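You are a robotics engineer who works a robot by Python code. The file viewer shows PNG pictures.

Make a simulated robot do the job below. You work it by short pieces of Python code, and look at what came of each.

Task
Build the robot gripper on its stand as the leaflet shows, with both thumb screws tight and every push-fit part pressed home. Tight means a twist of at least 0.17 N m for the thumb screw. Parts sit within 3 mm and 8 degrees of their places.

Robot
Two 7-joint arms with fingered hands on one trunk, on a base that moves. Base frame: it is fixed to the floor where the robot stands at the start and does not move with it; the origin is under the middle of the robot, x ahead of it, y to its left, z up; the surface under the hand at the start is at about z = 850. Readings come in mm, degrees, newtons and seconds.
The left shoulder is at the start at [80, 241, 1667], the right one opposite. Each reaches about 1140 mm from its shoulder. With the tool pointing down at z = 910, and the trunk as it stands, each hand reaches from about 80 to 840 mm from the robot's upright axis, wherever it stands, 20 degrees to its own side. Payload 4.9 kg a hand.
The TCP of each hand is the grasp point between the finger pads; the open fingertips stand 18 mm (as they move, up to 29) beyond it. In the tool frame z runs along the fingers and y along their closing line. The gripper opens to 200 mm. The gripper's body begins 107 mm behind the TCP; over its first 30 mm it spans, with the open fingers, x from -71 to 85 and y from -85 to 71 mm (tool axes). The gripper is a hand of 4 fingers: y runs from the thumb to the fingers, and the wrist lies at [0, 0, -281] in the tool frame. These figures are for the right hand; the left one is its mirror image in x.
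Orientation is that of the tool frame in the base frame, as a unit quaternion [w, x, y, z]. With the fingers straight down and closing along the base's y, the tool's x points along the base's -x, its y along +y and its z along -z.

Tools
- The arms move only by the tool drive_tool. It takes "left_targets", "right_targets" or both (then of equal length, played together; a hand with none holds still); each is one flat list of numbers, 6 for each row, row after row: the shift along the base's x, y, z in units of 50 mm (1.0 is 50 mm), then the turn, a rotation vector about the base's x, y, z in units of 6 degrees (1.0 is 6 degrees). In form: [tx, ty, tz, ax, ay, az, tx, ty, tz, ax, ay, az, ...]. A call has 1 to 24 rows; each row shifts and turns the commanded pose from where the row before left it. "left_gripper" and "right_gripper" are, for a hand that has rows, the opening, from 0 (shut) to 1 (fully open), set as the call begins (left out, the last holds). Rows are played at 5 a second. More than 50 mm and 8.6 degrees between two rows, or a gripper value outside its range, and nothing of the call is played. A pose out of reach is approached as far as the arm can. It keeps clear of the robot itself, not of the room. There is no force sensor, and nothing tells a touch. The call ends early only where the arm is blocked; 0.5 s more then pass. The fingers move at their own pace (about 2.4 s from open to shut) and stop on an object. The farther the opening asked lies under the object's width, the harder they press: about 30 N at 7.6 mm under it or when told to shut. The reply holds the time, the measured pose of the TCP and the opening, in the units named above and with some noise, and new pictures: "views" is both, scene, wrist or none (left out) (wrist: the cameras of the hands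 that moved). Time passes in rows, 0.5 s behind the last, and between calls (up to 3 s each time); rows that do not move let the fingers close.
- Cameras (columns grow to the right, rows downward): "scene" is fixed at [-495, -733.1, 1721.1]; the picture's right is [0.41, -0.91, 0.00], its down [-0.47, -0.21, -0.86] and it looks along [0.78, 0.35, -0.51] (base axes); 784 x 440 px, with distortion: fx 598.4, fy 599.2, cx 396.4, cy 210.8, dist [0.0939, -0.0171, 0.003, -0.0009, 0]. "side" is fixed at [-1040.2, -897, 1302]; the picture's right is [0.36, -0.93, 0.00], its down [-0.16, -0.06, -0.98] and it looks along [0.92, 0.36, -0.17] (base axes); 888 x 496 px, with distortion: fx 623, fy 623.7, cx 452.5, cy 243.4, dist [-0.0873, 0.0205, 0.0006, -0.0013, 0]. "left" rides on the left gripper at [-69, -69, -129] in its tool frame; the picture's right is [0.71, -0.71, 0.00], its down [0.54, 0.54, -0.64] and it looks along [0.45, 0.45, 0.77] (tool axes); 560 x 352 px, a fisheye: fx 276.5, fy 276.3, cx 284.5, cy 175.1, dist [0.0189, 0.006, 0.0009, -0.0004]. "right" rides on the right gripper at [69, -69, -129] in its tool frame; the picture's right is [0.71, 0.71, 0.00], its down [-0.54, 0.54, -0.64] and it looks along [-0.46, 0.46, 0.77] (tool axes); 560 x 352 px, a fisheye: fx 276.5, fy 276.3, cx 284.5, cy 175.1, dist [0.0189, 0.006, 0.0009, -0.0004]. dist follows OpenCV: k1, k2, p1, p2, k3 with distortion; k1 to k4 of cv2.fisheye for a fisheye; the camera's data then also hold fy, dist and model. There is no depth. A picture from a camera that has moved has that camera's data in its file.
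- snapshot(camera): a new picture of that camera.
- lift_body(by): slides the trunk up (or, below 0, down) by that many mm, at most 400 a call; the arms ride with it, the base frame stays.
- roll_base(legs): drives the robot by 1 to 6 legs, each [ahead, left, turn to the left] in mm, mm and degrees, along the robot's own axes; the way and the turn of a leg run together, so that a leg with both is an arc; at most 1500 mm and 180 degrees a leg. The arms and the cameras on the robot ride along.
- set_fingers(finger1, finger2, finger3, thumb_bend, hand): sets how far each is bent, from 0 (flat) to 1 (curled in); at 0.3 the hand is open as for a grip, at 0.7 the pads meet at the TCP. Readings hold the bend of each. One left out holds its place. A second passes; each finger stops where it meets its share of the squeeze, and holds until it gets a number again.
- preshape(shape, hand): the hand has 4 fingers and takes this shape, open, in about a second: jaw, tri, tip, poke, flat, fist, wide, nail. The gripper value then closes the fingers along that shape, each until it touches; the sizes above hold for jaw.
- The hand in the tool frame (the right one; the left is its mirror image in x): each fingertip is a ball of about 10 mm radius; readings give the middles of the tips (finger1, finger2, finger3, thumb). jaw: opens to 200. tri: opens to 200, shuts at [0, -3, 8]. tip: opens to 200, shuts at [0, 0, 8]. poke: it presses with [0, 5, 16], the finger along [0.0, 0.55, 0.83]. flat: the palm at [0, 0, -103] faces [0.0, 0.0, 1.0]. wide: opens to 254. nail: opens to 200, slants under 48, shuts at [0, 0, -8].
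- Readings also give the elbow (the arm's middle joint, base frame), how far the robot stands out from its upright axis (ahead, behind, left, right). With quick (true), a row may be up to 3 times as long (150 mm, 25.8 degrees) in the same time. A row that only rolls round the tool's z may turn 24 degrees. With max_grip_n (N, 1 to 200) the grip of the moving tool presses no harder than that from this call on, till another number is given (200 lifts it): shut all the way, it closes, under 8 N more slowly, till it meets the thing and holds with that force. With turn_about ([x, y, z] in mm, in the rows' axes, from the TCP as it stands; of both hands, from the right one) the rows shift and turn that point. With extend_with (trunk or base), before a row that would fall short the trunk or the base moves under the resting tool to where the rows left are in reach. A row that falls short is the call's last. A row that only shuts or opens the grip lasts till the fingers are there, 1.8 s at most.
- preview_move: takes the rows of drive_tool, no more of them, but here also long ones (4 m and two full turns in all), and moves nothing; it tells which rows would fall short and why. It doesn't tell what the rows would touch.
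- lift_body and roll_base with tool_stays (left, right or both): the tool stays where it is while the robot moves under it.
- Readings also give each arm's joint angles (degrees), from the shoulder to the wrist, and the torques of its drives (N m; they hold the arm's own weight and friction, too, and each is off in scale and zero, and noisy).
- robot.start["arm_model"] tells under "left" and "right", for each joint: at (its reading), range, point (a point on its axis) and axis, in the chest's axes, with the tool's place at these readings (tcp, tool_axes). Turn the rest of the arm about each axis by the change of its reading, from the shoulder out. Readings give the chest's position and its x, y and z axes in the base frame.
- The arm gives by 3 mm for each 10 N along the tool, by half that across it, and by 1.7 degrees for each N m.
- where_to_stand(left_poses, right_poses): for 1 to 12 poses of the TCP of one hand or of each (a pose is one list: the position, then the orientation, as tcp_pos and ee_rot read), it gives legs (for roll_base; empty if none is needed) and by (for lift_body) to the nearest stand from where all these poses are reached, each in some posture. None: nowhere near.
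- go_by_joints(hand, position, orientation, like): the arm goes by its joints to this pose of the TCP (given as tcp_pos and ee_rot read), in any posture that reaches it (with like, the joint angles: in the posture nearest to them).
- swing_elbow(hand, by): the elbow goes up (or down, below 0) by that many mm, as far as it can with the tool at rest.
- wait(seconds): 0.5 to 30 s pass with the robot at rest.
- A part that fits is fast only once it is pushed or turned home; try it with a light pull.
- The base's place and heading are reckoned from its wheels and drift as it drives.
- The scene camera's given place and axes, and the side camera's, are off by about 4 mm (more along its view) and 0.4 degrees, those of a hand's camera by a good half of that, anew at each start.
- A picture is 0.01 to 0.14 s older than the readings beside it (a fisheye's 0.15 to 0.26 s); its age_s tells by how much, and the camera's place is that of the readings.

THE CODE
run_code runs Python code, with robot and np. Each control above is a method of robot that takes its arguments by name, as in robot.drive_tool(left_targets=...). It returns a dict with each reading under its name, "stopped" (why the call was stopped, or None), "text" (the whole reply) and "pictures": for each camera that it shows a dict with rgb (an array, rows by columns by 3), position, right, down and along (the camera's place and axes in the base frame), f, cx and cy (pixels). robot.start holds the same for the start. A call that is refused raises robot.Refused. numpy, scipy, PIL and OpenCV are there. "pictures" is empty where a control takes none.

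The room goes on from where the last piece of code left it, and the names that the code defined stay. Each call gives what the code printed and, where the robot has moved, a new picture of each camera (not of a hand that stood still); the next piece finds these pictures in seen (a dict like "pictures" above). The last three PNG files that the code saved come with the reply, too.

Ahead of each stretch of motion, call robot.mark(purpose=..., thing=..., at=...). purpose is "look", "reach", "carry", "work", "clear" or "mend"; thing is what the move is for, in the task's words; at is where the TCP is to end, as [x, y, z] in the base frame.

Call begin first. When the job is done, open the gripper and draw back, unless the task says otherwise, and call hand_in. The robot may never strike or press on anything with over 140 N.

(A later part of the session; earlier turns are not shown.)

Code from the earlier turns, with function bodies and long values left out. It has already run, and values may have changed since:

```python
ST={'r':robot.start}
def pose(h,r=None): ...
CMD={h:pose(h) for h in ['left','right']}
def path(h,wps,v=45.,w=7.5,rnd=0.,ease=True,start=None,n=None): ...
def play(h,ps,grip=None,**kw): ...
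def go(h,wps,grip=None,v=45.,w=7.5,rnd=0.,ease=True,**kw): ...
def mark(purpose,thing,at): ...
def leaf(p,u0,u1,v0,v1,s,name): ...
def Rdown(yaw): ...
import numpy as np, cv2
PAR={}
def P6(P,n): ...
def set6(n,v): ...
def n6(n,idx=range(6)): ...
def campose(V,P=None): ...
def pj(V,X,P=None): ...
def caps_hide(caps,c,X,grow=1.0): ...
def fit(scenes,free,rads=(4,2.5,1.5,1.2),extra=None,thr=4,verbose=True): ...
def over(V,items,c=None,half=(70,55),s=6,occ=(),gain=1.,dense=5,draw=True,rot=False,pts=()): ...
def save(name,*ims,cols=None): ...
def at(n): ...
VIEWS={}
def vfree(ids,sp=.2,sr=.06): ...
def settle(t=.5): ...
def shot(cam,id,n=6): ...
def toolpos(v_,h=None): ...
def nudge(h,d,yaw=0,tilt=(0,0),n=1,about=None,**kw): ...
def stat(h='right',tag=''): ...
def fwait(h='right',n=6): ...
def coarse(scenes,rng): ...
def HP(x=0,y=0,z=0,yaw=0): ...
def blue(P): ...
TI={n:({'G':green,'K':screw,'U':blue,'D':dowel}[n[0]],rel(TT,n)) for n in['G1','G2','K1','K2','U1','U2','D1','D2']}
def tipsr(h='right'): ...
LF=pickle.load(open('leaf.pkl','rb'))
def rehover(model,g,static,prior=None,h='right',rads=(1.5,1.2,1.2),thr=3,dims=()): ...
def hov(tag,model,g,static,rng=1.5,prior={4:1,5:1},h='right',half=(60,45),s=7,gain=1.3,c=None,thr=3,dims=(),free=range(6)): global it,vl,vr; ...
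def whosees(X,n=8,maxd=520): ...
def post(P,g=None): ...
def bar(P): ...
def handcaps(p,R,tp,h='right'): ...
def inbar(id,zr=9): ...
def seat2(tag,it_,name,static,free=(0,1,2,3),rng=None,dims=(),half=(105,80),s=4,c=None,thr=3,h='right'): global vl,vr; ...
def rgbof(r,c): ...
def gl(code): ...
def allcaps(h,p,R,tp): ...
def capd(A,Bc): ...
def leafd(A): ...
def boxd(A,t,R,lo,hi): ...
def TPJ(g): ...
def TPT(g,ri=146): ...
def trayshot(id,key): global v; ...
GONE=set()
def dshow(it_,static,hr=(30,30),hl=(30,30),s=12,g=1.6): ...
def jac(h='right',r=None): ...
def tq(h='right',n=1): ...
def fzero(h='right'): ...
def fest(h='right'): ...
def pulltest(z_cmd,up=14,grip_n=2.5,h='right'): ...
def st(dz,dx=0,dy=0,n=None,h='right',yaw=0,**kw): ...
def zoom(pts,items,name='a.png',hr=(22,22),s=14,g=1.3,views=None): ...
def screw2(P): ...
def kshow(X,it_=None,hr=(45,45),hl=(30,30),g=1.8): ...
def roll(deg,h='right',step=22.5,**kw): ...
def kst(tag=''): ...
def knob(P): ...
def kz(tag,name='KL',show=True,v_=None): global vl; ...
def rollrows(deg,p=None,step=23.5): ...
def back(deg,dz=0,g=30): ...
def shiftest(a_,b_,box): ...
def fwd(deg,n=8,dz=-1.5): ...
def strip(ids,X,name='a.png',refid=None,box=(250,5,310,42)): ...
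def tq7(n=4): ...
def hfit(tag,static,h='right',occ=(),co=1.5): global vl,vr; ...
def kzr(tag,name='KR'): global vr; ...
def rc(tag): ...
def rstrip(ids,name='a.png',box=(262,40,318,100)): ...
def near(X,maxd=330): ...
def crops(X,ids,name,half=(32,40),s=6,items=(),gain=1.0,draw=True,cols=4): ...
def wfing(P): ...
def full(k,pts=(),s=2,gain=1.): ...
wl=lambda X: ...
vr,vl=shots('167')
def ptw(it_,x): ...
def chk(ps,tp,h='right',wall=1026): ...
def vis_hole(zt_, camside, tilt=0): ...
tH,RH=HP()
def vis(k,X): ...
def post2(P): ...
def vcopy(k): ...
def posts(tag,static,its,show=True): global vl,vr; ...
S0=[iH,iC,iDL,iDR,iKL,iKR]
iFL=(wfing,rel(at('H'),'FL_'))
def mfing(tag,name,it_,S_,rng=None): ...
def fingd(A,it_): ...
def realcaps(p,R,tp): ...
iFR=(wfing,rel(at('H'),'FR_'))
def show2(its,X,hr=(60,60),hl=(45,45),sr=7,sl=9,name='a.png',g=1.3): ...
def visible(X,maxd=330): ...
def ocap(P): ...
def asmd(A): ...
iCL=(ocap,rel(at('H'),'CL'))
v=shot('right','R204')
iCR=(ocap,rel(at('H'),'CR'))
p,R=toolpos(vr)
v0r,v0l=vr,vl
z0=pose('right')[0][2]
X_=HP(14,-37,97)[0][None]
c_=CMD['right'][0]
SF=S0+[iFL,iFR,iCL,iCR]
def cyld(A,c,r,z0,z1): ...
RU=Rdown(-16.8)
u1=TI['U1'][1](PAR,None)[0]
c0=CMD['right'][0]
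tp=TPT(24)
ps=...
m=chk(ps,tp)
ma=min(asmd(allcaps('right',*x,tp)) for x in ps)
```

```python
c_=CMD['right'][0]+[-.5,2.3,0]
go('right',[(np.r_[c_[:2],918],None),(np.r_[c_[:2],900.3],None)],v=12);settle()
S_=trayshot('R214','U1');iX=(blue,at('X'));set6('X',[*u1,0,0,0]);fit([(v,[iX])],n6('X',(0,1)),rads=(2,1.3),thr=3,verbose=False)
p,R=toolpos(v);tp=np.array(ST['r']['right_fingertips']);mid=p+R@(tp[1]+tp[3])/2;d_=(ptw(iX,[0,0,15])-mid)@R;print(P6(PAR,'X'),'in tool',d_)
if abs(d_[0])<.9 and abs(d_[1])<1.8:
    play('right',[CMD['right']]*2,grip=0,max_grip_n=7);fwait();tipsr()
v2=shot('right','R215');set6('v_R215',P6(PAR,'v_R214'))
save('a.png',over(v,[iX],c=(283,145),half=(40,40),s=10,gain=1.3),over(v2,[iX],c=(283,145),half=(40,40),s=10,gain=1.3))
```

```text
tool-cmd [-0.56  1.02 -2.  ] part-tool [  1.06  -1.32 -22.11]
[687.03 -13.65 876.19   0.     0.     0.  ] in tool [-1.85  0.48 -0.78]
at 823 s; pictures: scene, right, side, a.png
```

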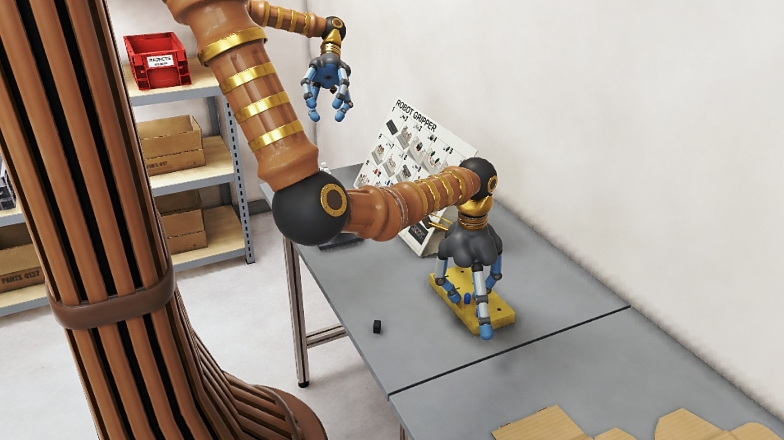

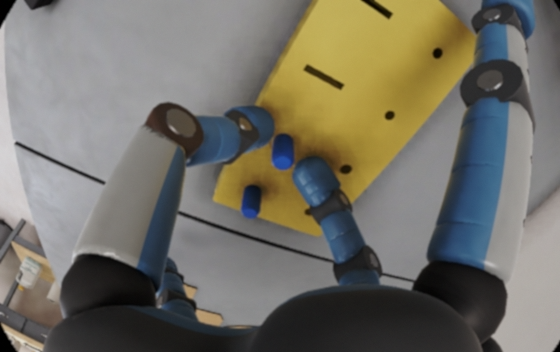

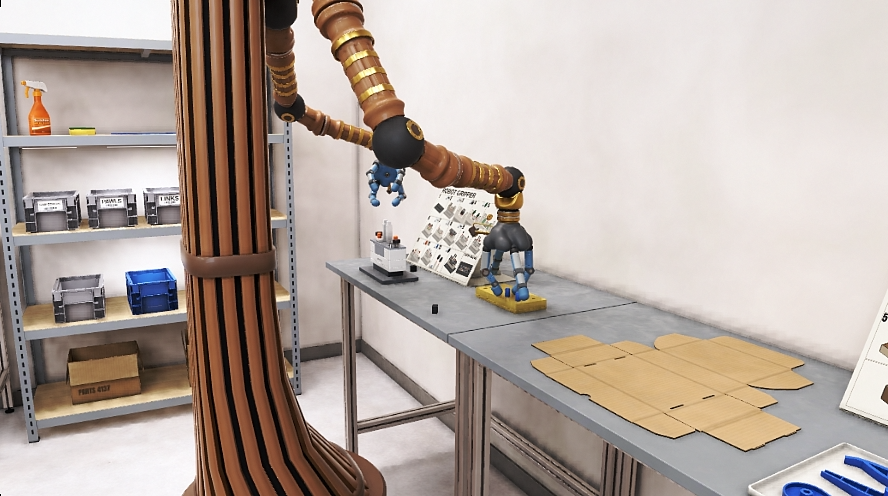

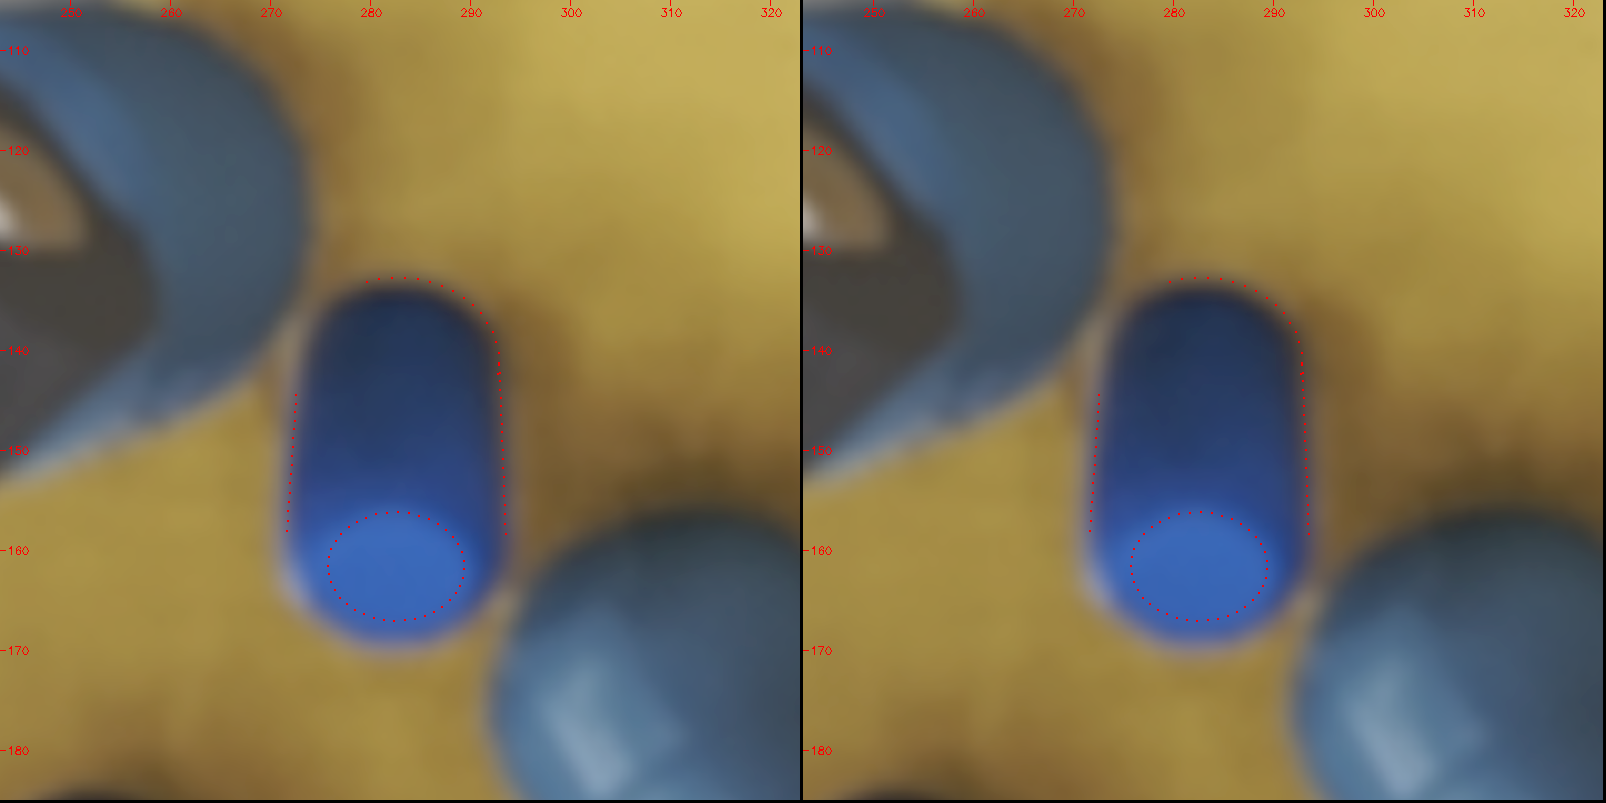

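```python
import inspect
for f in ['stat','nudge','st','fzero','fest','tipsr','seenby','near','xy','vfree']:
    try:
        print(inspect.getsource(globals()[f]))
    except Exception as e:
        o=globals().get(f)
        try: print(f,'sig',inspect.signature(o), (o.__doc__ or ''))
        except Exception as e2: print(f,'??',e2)
stat('right');print(CMD['right'][0],GONE,list(TI),{k:round(PAR[k],2) for k in ['uh','ur','uc','ur2']})
print(P6(PAR,'X'))
```

```text
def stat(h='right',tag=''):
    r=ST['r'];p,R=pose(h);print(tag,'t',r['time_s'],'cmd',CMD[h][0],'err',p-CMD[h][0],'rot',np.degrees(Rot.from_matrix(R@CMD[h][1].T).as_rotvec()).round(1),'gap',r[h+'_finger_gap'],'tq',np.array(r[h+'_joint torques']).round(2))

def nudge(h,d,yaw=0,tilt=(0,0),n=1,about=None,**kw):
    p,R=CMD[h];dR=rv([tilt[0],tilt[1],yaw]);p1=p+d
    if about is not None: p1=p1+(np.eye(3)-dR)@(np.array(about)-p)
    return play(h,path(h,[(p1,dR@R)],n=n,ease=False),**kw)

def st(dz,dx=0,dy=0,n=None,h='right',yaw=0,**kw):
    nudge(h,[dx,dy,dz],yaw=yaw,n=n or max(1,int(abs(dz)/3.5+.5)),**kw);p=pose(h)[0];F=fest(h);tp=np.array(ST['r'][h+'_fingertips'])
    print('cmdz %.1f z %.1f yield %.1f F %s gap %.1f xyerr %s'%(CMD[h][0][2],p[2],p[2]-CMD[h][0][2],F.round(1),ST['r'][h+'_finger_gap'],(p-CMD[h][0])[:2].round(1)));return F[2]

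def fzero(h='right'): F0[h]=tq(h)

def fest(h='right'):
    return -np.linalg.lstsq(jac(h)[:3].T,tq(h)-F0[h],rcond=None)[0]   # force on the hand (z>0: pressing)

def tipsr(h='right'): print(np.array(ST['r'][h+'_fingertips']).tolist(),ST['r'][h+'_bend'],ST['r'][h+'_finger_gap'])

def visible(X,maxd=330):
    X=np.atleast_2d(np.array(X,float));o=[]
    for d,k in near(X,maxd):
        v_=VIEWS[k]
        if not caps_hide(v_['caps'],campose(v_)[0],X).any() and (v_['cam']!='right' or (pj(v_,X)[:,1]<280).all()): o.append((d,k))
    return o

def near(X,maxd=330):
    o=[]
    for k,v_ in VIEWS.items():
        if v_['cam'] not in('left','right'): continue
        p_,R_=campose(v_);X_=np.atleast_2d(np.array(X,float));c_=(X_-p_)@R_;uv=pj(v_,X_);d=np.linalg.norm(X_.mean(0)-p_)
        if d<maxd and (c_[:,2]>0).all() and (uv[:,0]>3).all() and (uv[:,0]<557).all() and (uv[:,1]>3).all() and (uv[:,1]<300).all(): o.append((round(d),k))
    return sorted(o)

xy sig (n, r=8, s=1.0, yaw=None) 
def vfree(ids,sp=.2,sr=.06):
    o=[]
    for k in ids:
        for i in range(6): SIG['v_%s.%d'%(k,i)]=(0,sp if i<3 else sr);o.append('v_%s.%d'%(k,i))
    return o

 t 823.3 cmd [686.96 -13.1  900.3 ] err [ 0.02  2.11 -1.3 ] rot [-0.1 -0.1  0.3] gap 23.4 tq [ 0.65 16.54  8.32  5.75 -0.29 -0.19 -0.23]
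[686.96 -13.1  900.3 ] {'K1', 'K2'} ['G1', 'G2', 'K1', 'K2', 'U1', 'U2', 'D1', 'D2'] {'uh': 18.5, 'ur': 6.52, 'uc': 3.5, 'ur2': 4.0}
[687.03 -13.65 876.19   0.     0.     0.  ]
at 823 s; pictures: none, as the robot has not moved
```

```python
S_=trayshot('R216','U1')
print(TI['U1'][1](PAR,None)[0])
tipsr()
save('a.png',over(v,[iX]+S_,c=pj(v,np.array([[687,-13.6,885.]]))[0],half=(110,80),s=4),over(v,[iX],c=pj(v,np.array([[687,-13.6,885.]]))[0],half=(110,80),s=4,draw=False),cols=2)
```

```text
tool-cmd [-0.55  1.04 -1.98] part-tool [  1.05  -1.34 -22.13]
[687.46 -13.4  876.19]
[[144.6, -0.5, -11.2], [0.7, 21.4, 8.3], [-146.7, -1.0, -13.4], [0.4, -20.3, 7.5]] [0.0, 0.65, 0.0, 0.66] 23.4
at 823 s; pictures: a.png
```

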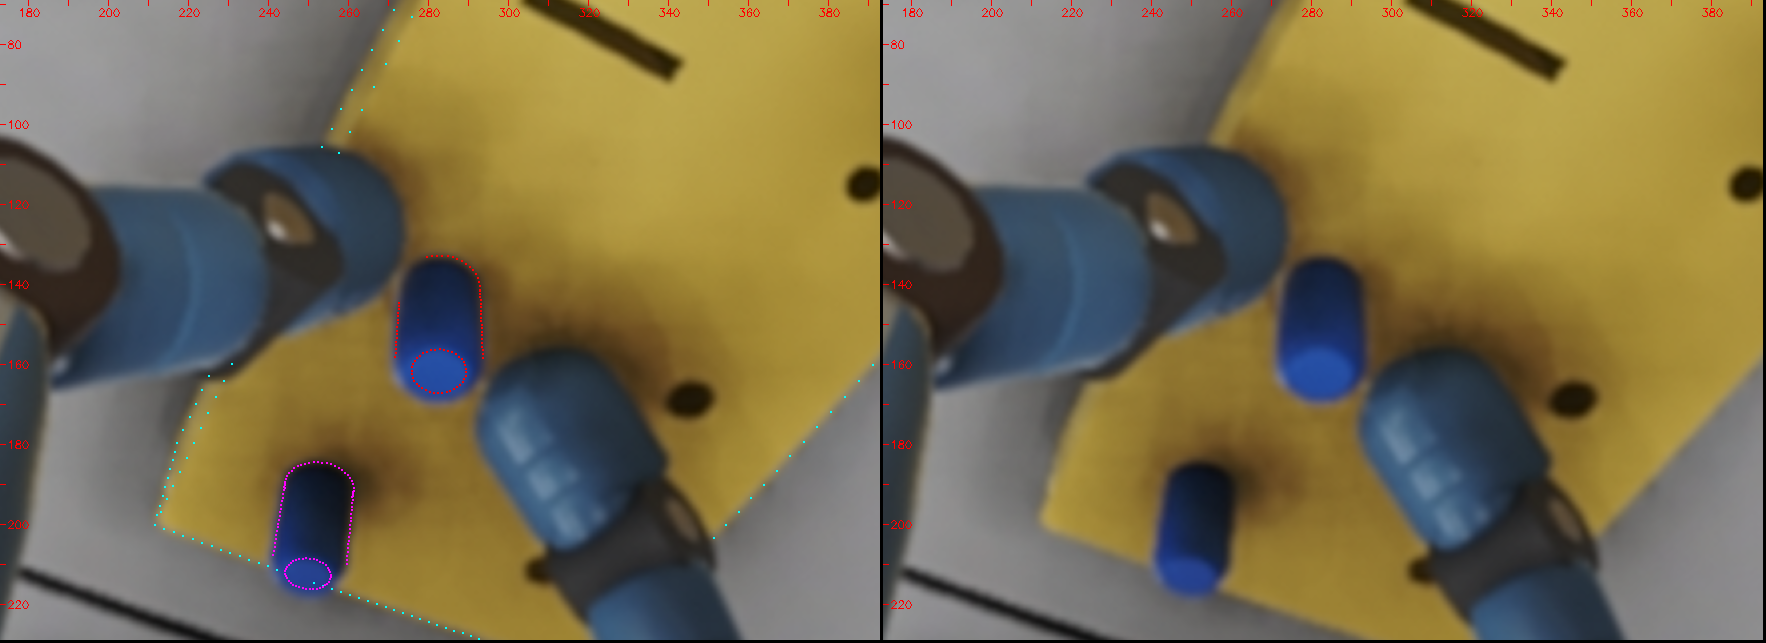

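```python
mark('reach','blue peg',[687,-15.3,900.3])
nudge('right',[-0.1,-2.2,0]);settle()
S_=trayshot('R217','U1')
fit([(v,S_+[iX])],vfree(['R217'],2,.3)+n6('X',[0,1]),rads=(2,1.5,1.2),verbose=False)
p,R=toolpos(v);print(P6(PAR,'X'),(P6(PAR,'X')[:3]-p)@R);tipsr()
save('a.png',over(v,[iX]+S_,c=pj(v,np.array([[687,-13.6,885.]]))[0],half=(70,60),s=6),over(v,[iX],c=pj(v,np.array([[687,-13.6,885.]]))[0],half=(70,60),s=6,draw=False),cols=2)
```

```text
tool-cmd [-0.71  0.38 -2.01] part-tool [  1.31   1.52 -22.1 ]
[687.19 -13.64 876.19   0.     0.     0.  ] [ 1.65  0.63 22.11]
[[144.6, -0.5, -11.2], [0.7, 21.4, 8.3], [-146.7, -1.0, -13.4], [0.4, -20.3, 7.5]] [0.0, 0.65, 0.0, 0.66] 23.4
at 824 s; pictures: scene, side, a.png
```

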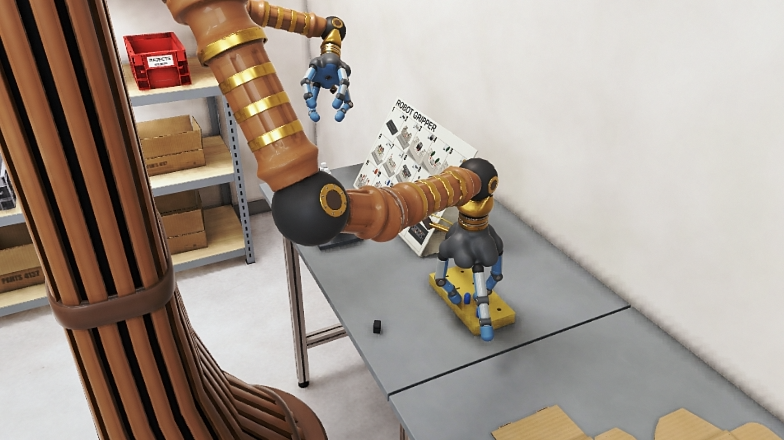

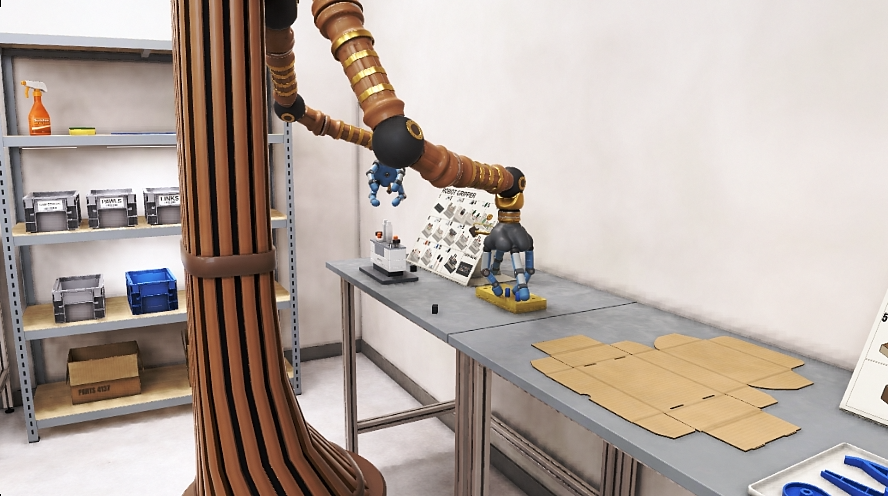

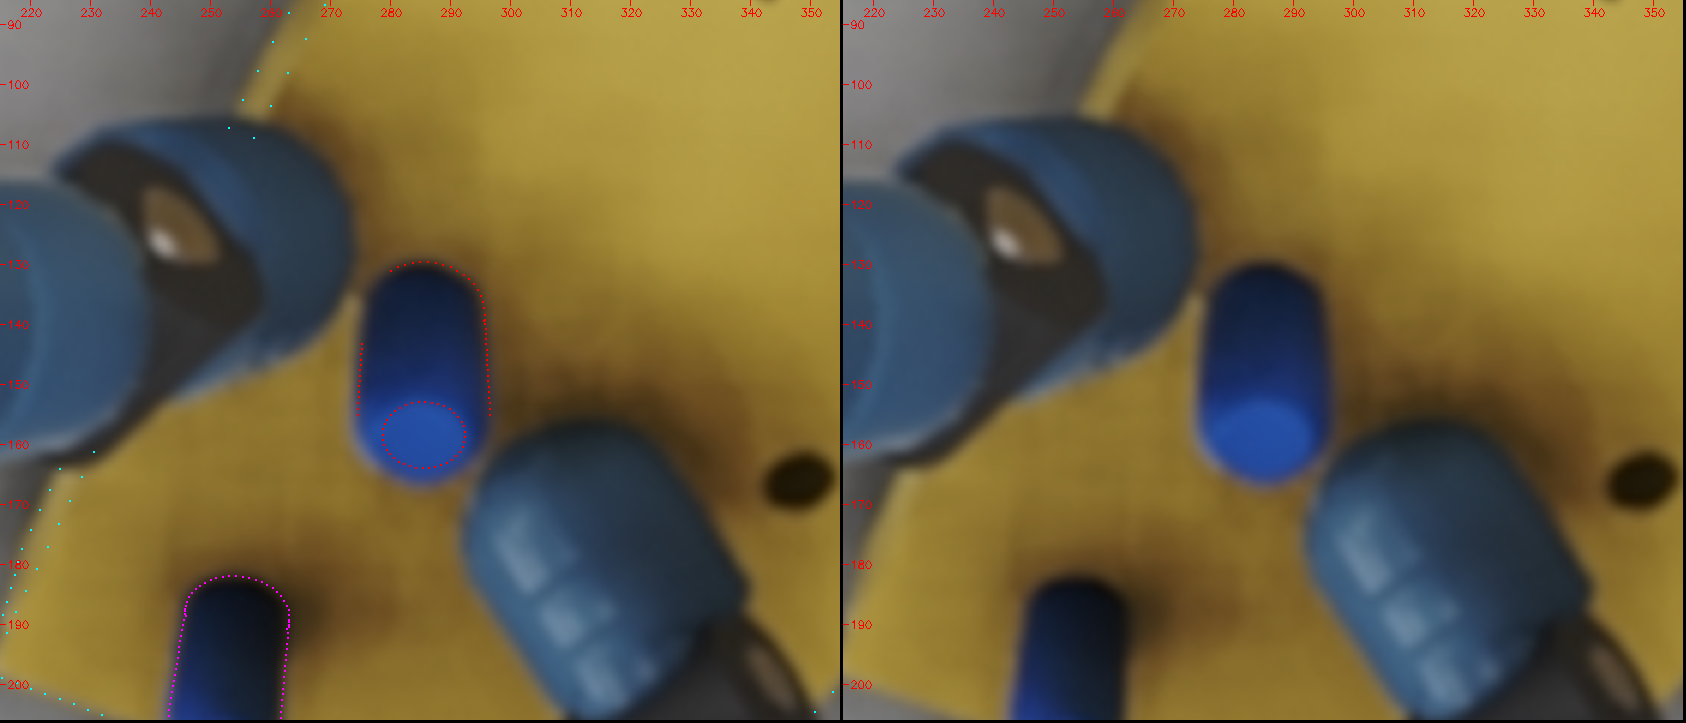

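```python
nudge('right',[0.2,0.8,0],grip=0,max_grip_n=7) if 'grip' in inspect.signature(nudge).parameters else play('right',path('right',[(CMD['right'][0]+[.2,.8,0],None)],n=1,ease=False),0,max_grip_n=7)
fwait();tipsr();stat()
S_=trayshot('R218','U1')
fit([(v,S_+[iX])],vfree(['R218'],2,.3)+n6('X',[0,1]),rads=(2,1.5,1.2),verbose=False)
p,R=toolpos(v);print(P6(PAR,'X'),(P6(PAR,'X')[:3]-p)@R)
save('a.png',over(v,[iX]+S_,c=pj(v,np.array([[687,-13.6,885.]]))[0],half=(70,60),s=6),over(v,[iX],c=pj(v,np.array([[687,-13.6,885.]]))[0],half=(70,60),s=6,draw=False),cols=2)
```

```text
[[122.6, -0.2, 4.6], [0.1, 14.3, 6.6], [-118.2, 0.2, 6.0], [-0.2, -10.8, 7.1]] [0.19, 0.69, 0.25, 0.69] 9.7
 t 827.8 cmd [687.06 -14.5  900.3 ] err [ 1.22  2.12 -2.4 ] rot [-0.1 -0.1  0.3] gap 9.7 tq [ 0.68 16.97  7.9   5.99 -0.33 -0.17 -0.27]
tool-cmd [-0.06  0.96 -1.82] part-tool [  0.46   0.14 -22.29]
[689.86 -17.01 876.19   0.     0.     0.  ] [-2.41  3.71 22.31]
at 828 s; pictures: scene, right, side, a.png
```

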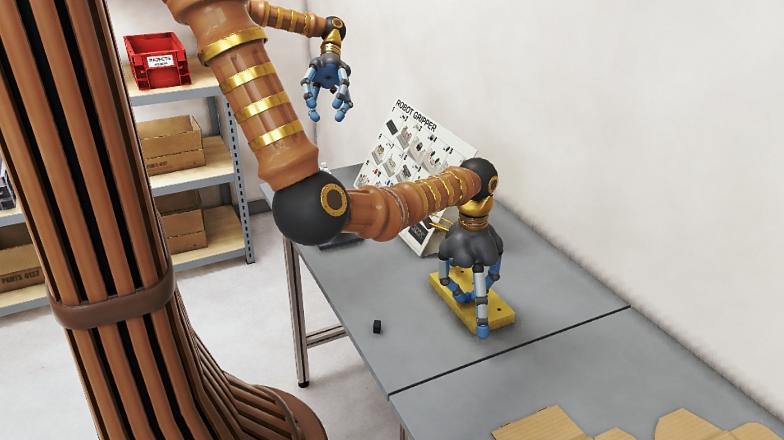

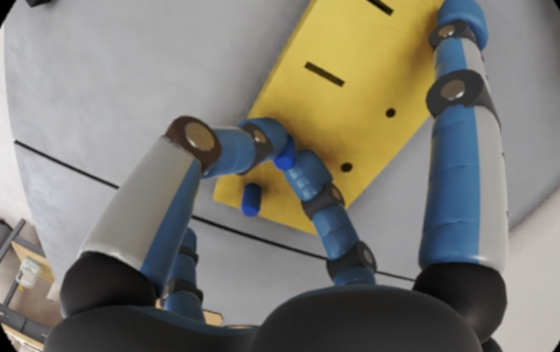

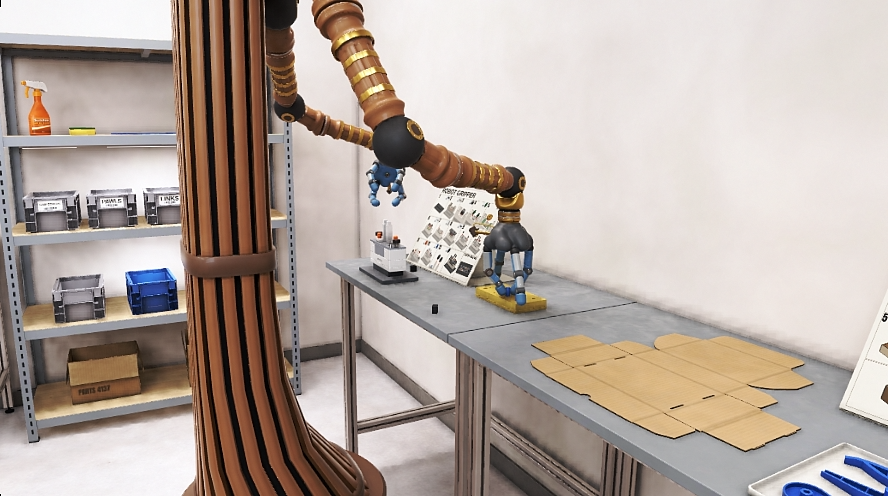

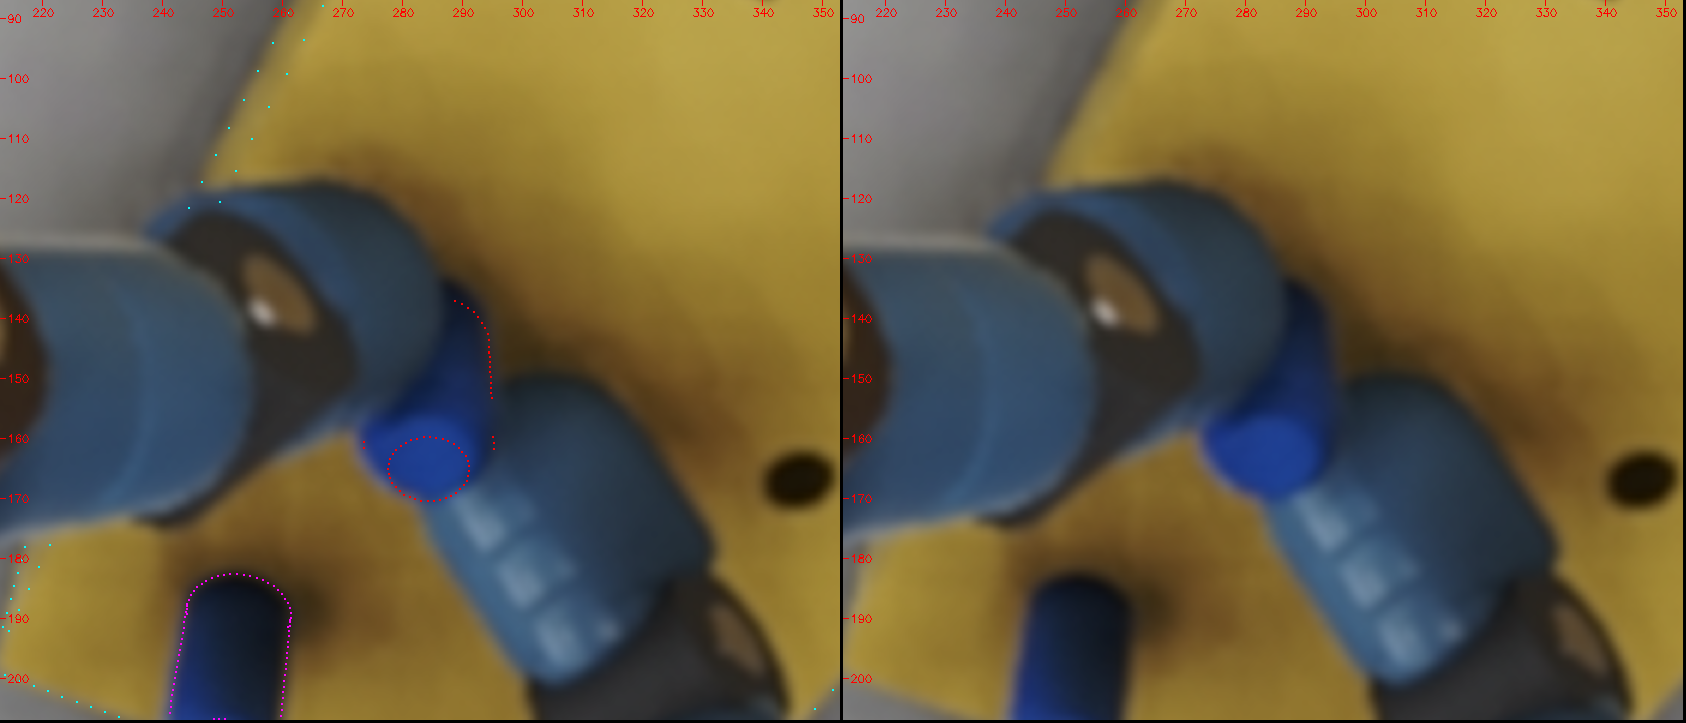

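```python
print(VIEWS['R218'].keys())
print({k:round(v_,2) for k,v_ in PAR.items() if '.' not in k})
for k,v_ in VIEWS.items():
    if k.startswith('R') and k[1:].isdigit() and int(k[1:])>185:
        tp=v_.get('tips')
        if tp is not None:
            tp=np.array(tp['right'] if isinstance(tp,dict) else tp);print(k,round(float(np.linalg.norm(tp[1]-tp[3])),1),end='; ')
print()
```

```text
dict_keys(['rgb', 'f', 'fy', 'cx', 'cy', 'dist', 'model', 'cam', 'id', 'p', 'R', 'caps', 'tool', 'tp', 'gx', 'gy', 'f32', 'sp0', 'sp1', 'sp2'])
{'hw': 28.27, 'hl': 90.22, 'hh': 67.57, 'hf': 35.17, 'hrl': 44.92, 'hg0': 3.7, 'hg1': 23.46, 'hgl': 65.7, 'hgz': 57.04, 'hsy': 78.95, 'hsr': 2.61, 'hdx': 19.0, 'hdy': 77.91, 'hdr': 3.59, 'hpw': 15.14, 'hpl': 18.17, 'sw': 60.0, 'sl': 110.0, 'sh': 12.0, 'bw': 25.0, 'bl': 70.0, 'bh': 32.0, 'py': 49.88, 'pr1': 3.67, 'pr2': 1.51, 'tw': 50.0, 'tl': 100.0, 'th': 25.0, 'zt': 851.19, 'pa': 12.44, 'pb': 12.38, 'pc': 12.45, 'pp': 2.0, 'pdr': 2.45, 'pdz': -2.46, 'mw': 14.97, 'ml': 17.66, 'mh': 34.29, 'mc': 6.9, 'msx': 2.95, 'msy': 5.04, 'msh': 6.37, 'cw': 27.81, 'cl': 89.9, 'ct': 4.0, 'cst': 3.0, 'csl': 44.54, 'csh': 33.31, 'csr': 3.04, 'cdr': 3.69, 'cbx': 13.54, 'cby': 49.86, 'cbr': 3.64, 'cwx0': 7.06, 'cwx1': 20.04, 'cwy0': 20.5, 'cwy1': 51.24, 'hkl': 12.13, 'hky': 33.93, 'hkw': 1.71, 'gl': 17.61, 'gw': 5.73, 'gh': 17.23, 'gc': 0.0, 'gcl': 7.99, 'gcw': 3.11, 'gcz': 1.08, 'gtl': 11.94, 'gtw': 1.45, 'gth': 10.0, 'kh': 10.0, 'kr': 11.5, 'kc': 10.0, 'kcr': 5.8, 'uh': 18.5, 'ur': 6.52, 'uc': 3.5, 'ur2': 4.0, 'dvis': 11, 'dr': 4.06, 'dr2': 2.2, 'qt': 7.67, 'qr': 22.01, 'qx': 13.36, 'qh': 8.37, 'qp': 2.66, 'qa': 2.84, 'qb': 4.94, 'qp2': 1.37, 'rl0': 58.0, 'rl1': 58.0, 'rw': 9.76, 'rt': 9.47, 'rsa': 3.2, 'rsb': 5.72, 'rp': 36.2, 'ra1': 8.0, 'rb1': 6.3, 'rh1':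 7.6, 'ra2': 5.0, 'rb2': 4.6, 'rh2': 7.6, 'rh3': 10.5, 'rr': 2.6, 'kz': 23.3, 'kl': 36.0, 'ks': 2.9, 'ww': 9.3, 'wl0': 10.11, 'wl1': 23.86, 'wt': 7.2, 'wh': 4.79, 'wx0': 4.94, 'wx1': 22.03, 'wy0': 14.31, 'wuh': 57.23, 'wtx': 6.18, 'wty': 3.07, 'wth': 68.43, 'wtcx': 13.15, 'wtcy': 18.99, 'pz1': 75.0, 'pz2': 83.8, 'pz3': 93.7, 'pa1': 7.91, 'pb1': 6.77, 'pa2': 4.92, 'pch': 1.0, 'pr': 3.1, 'pzc': 2.0, 'or_': 6.9, 'oh': 13.4, 'oc': 3.0, 'or2': 3.8}

at 828 s; pictures: none, as the robot has not moved
```

```python
for k,v_ in VIEWS.items():
    if k.startswith('R') and k[1:].isdigit() and int(k[1:])>185:
        tp=v_['tp'];tp=np.array(tp['right'] if isinstance(tp,dict) else tp);print(k,round(float(np.linalg.norm(tp[1]-tp[3])),1),end='; ')
print()
for i in range(3):
    r=robot.snapshot(camera='right')
    print({k:r.get(k) for k in ['right_fingertips','right_finger_gap','right_bend']})
```

```text
R950 32.4; R951 33.5; R952 33.5; R953 33.5; R186 29.3; R187 29.3; R188 29.3; R189 43.7; R190 41.9; R191 41.1; R192 41.1; R193 31.1; R194 31.1; R195 30.1; R196 30.1; R197 28.2; R198 14.1; R199 12.7; R200 40.5; R201 28.4; R202 40.7; R203 40.7; R204 38.8; R205 29.4; R206 27.7; R207 27.7; R208 28.4; R209 12.0; R210 41.5; R211 28.2; R212 41.7; R213 41.7; R214 41.7; R215 41.7; R216 41.7; R217 41.7; R218 25.1; 
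{'right_fingertips': None, 'right_finger_gap': None, 'right_bend': None}
{'right_fingertips': None, 'right_finger_gap': None, 'right_bend': None}
{'right_fingertips': None, 'right_finger_gap': None, 'right_bend': None}
at 828 s; pictures: none, as the robot has not moved
```

```python
mark('carry','blue peg',[687,-14.5,945])
p0=CMD['right'][0].copy()
play('right',[(p0+[0,0,z],CMD['right'][1]) for z in (3,7,12,18,25,33,42)]);settle();tipsr()
GONE.add('U1')
S_=trayshot('R219','U1')
save('a.png',over(v,[],c=(285,145),half=(50,50),s=8,draw=False,gain=1.3))
```

```text
[[122.6, -0.2, 4.6], [0.1, 14.3, 6.6], [-118.2, 0.2, 6.0], [-0.2, -10.8, 7.1]] [0.19, 0.69, 0.25, 0.69] 9.7
tool-cmd [-0.45 -0.65 -1.61] part-tool [  0.85   1.75 -64.5 ]
at 830 s; pictures: scene, right, side, a.png
```

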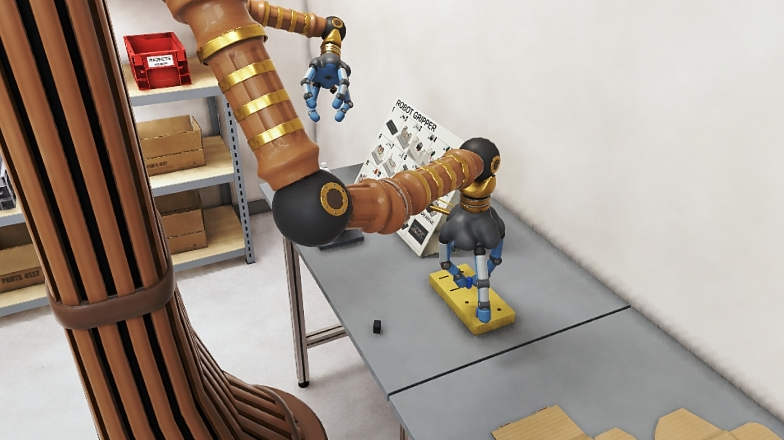

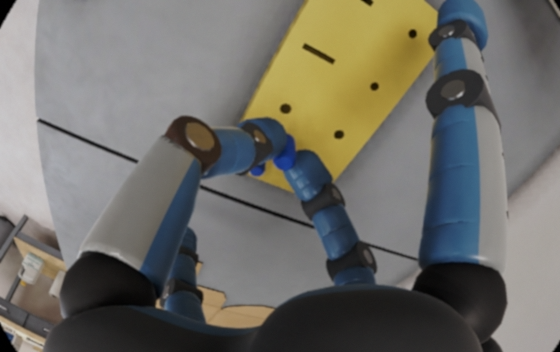

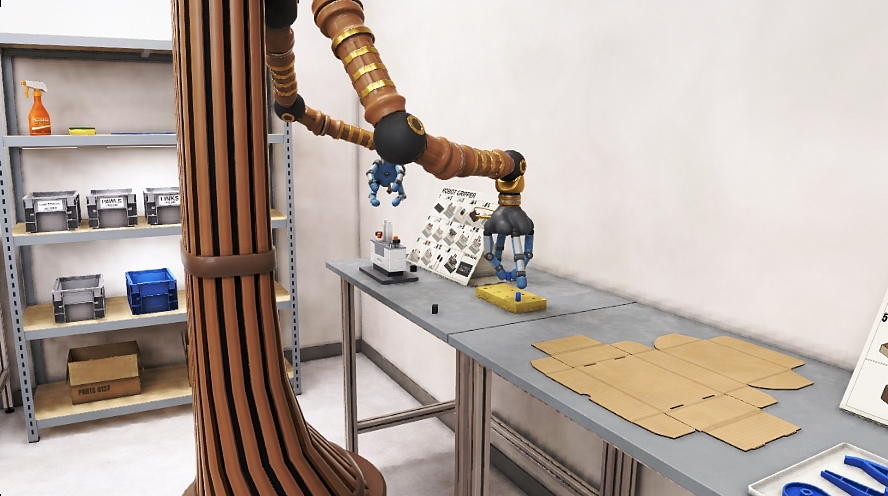

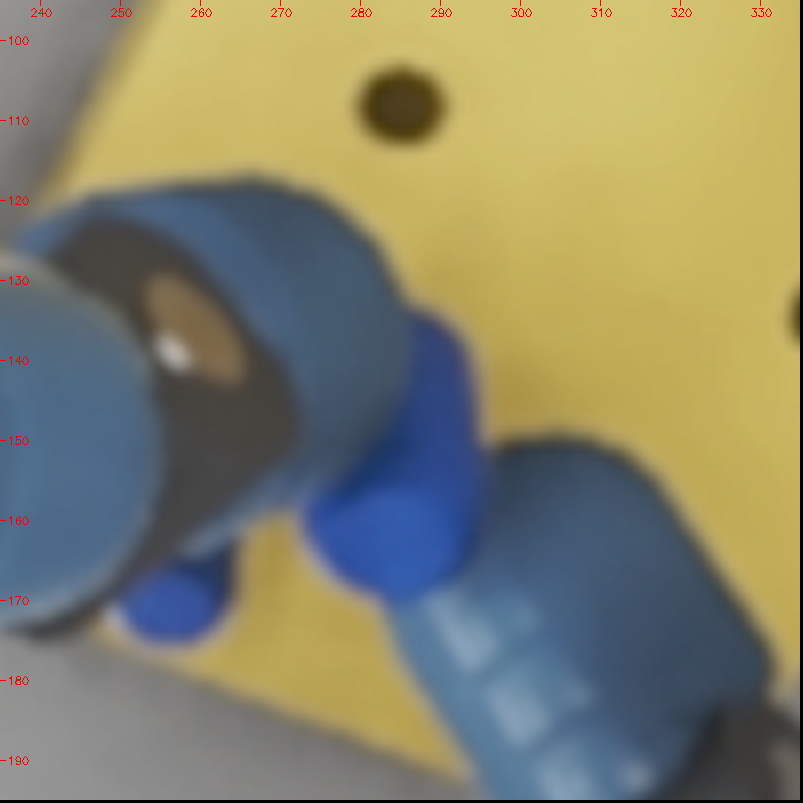

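```python
vs=shot('side','S219',12)
X=np.array([[687,-14,915.]])
leaf(LF['L2'],0,435,0,305,3.5,'b.png')
save('a.png',over(vs,[],c=pj(vs,X)[0],half=(30,25),s=14,draw=False,gain=1.0))
```

```text
at 830 s; pictures: b.png, a.png
```

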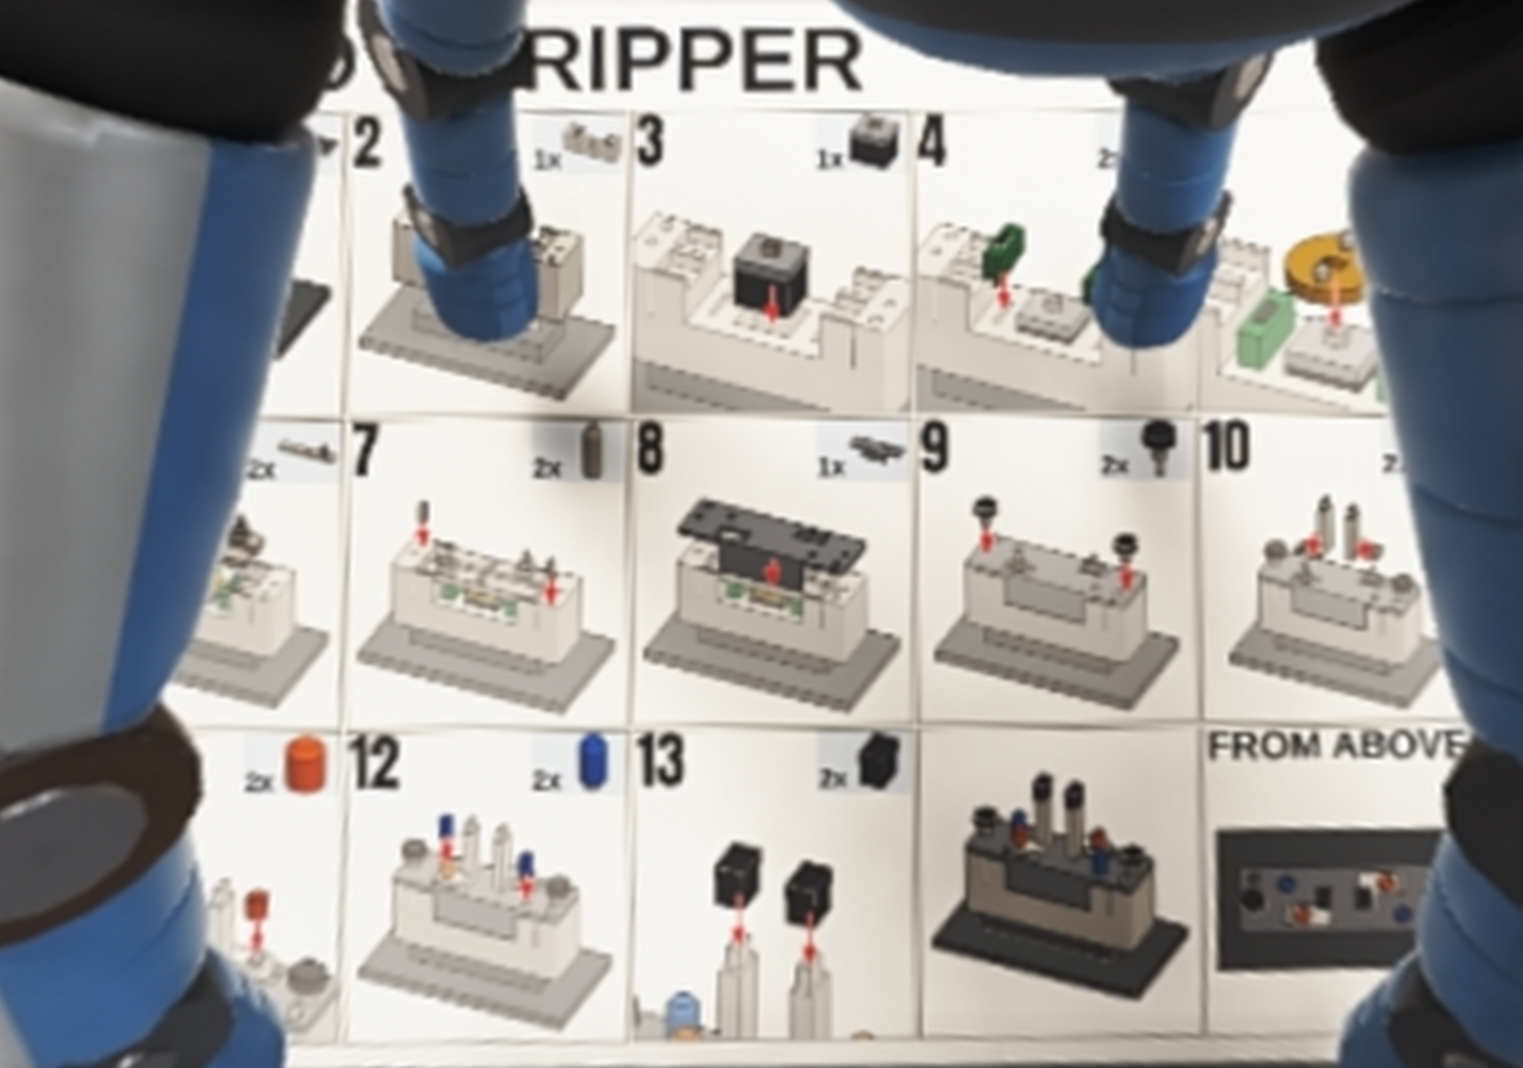

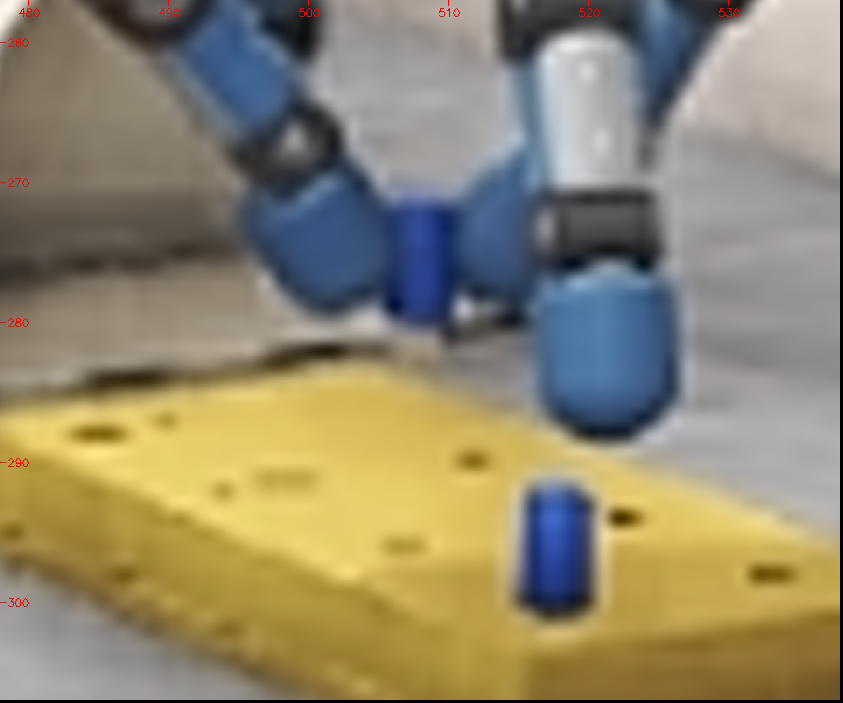

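```python
print(list(LF))
leaf(LF['L2'],95,265,205,300,9,'b.png')
```

```text
['L1', 'L2', 'LP', 'sc0', 'sd0']
at 830 s; pictures: b.png
```

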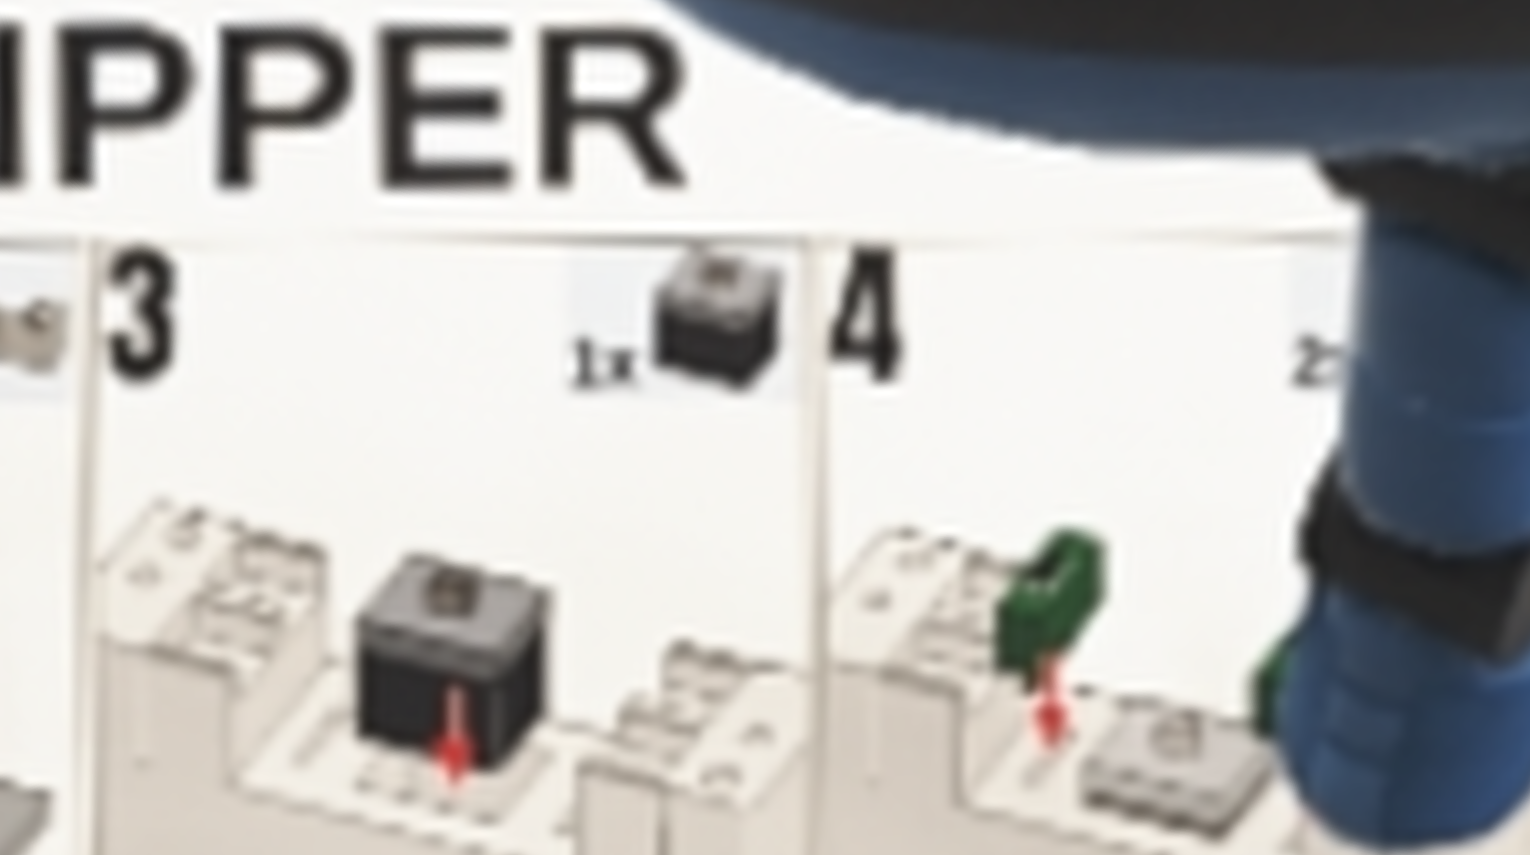

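```python
leaf(LF['L2'],165,340,5,100,9,'b.png');leaf(LF['L2'],0,175,5,100,9,'a.png')
```

```text
at 830 s; pictures: b.png, a.png
```

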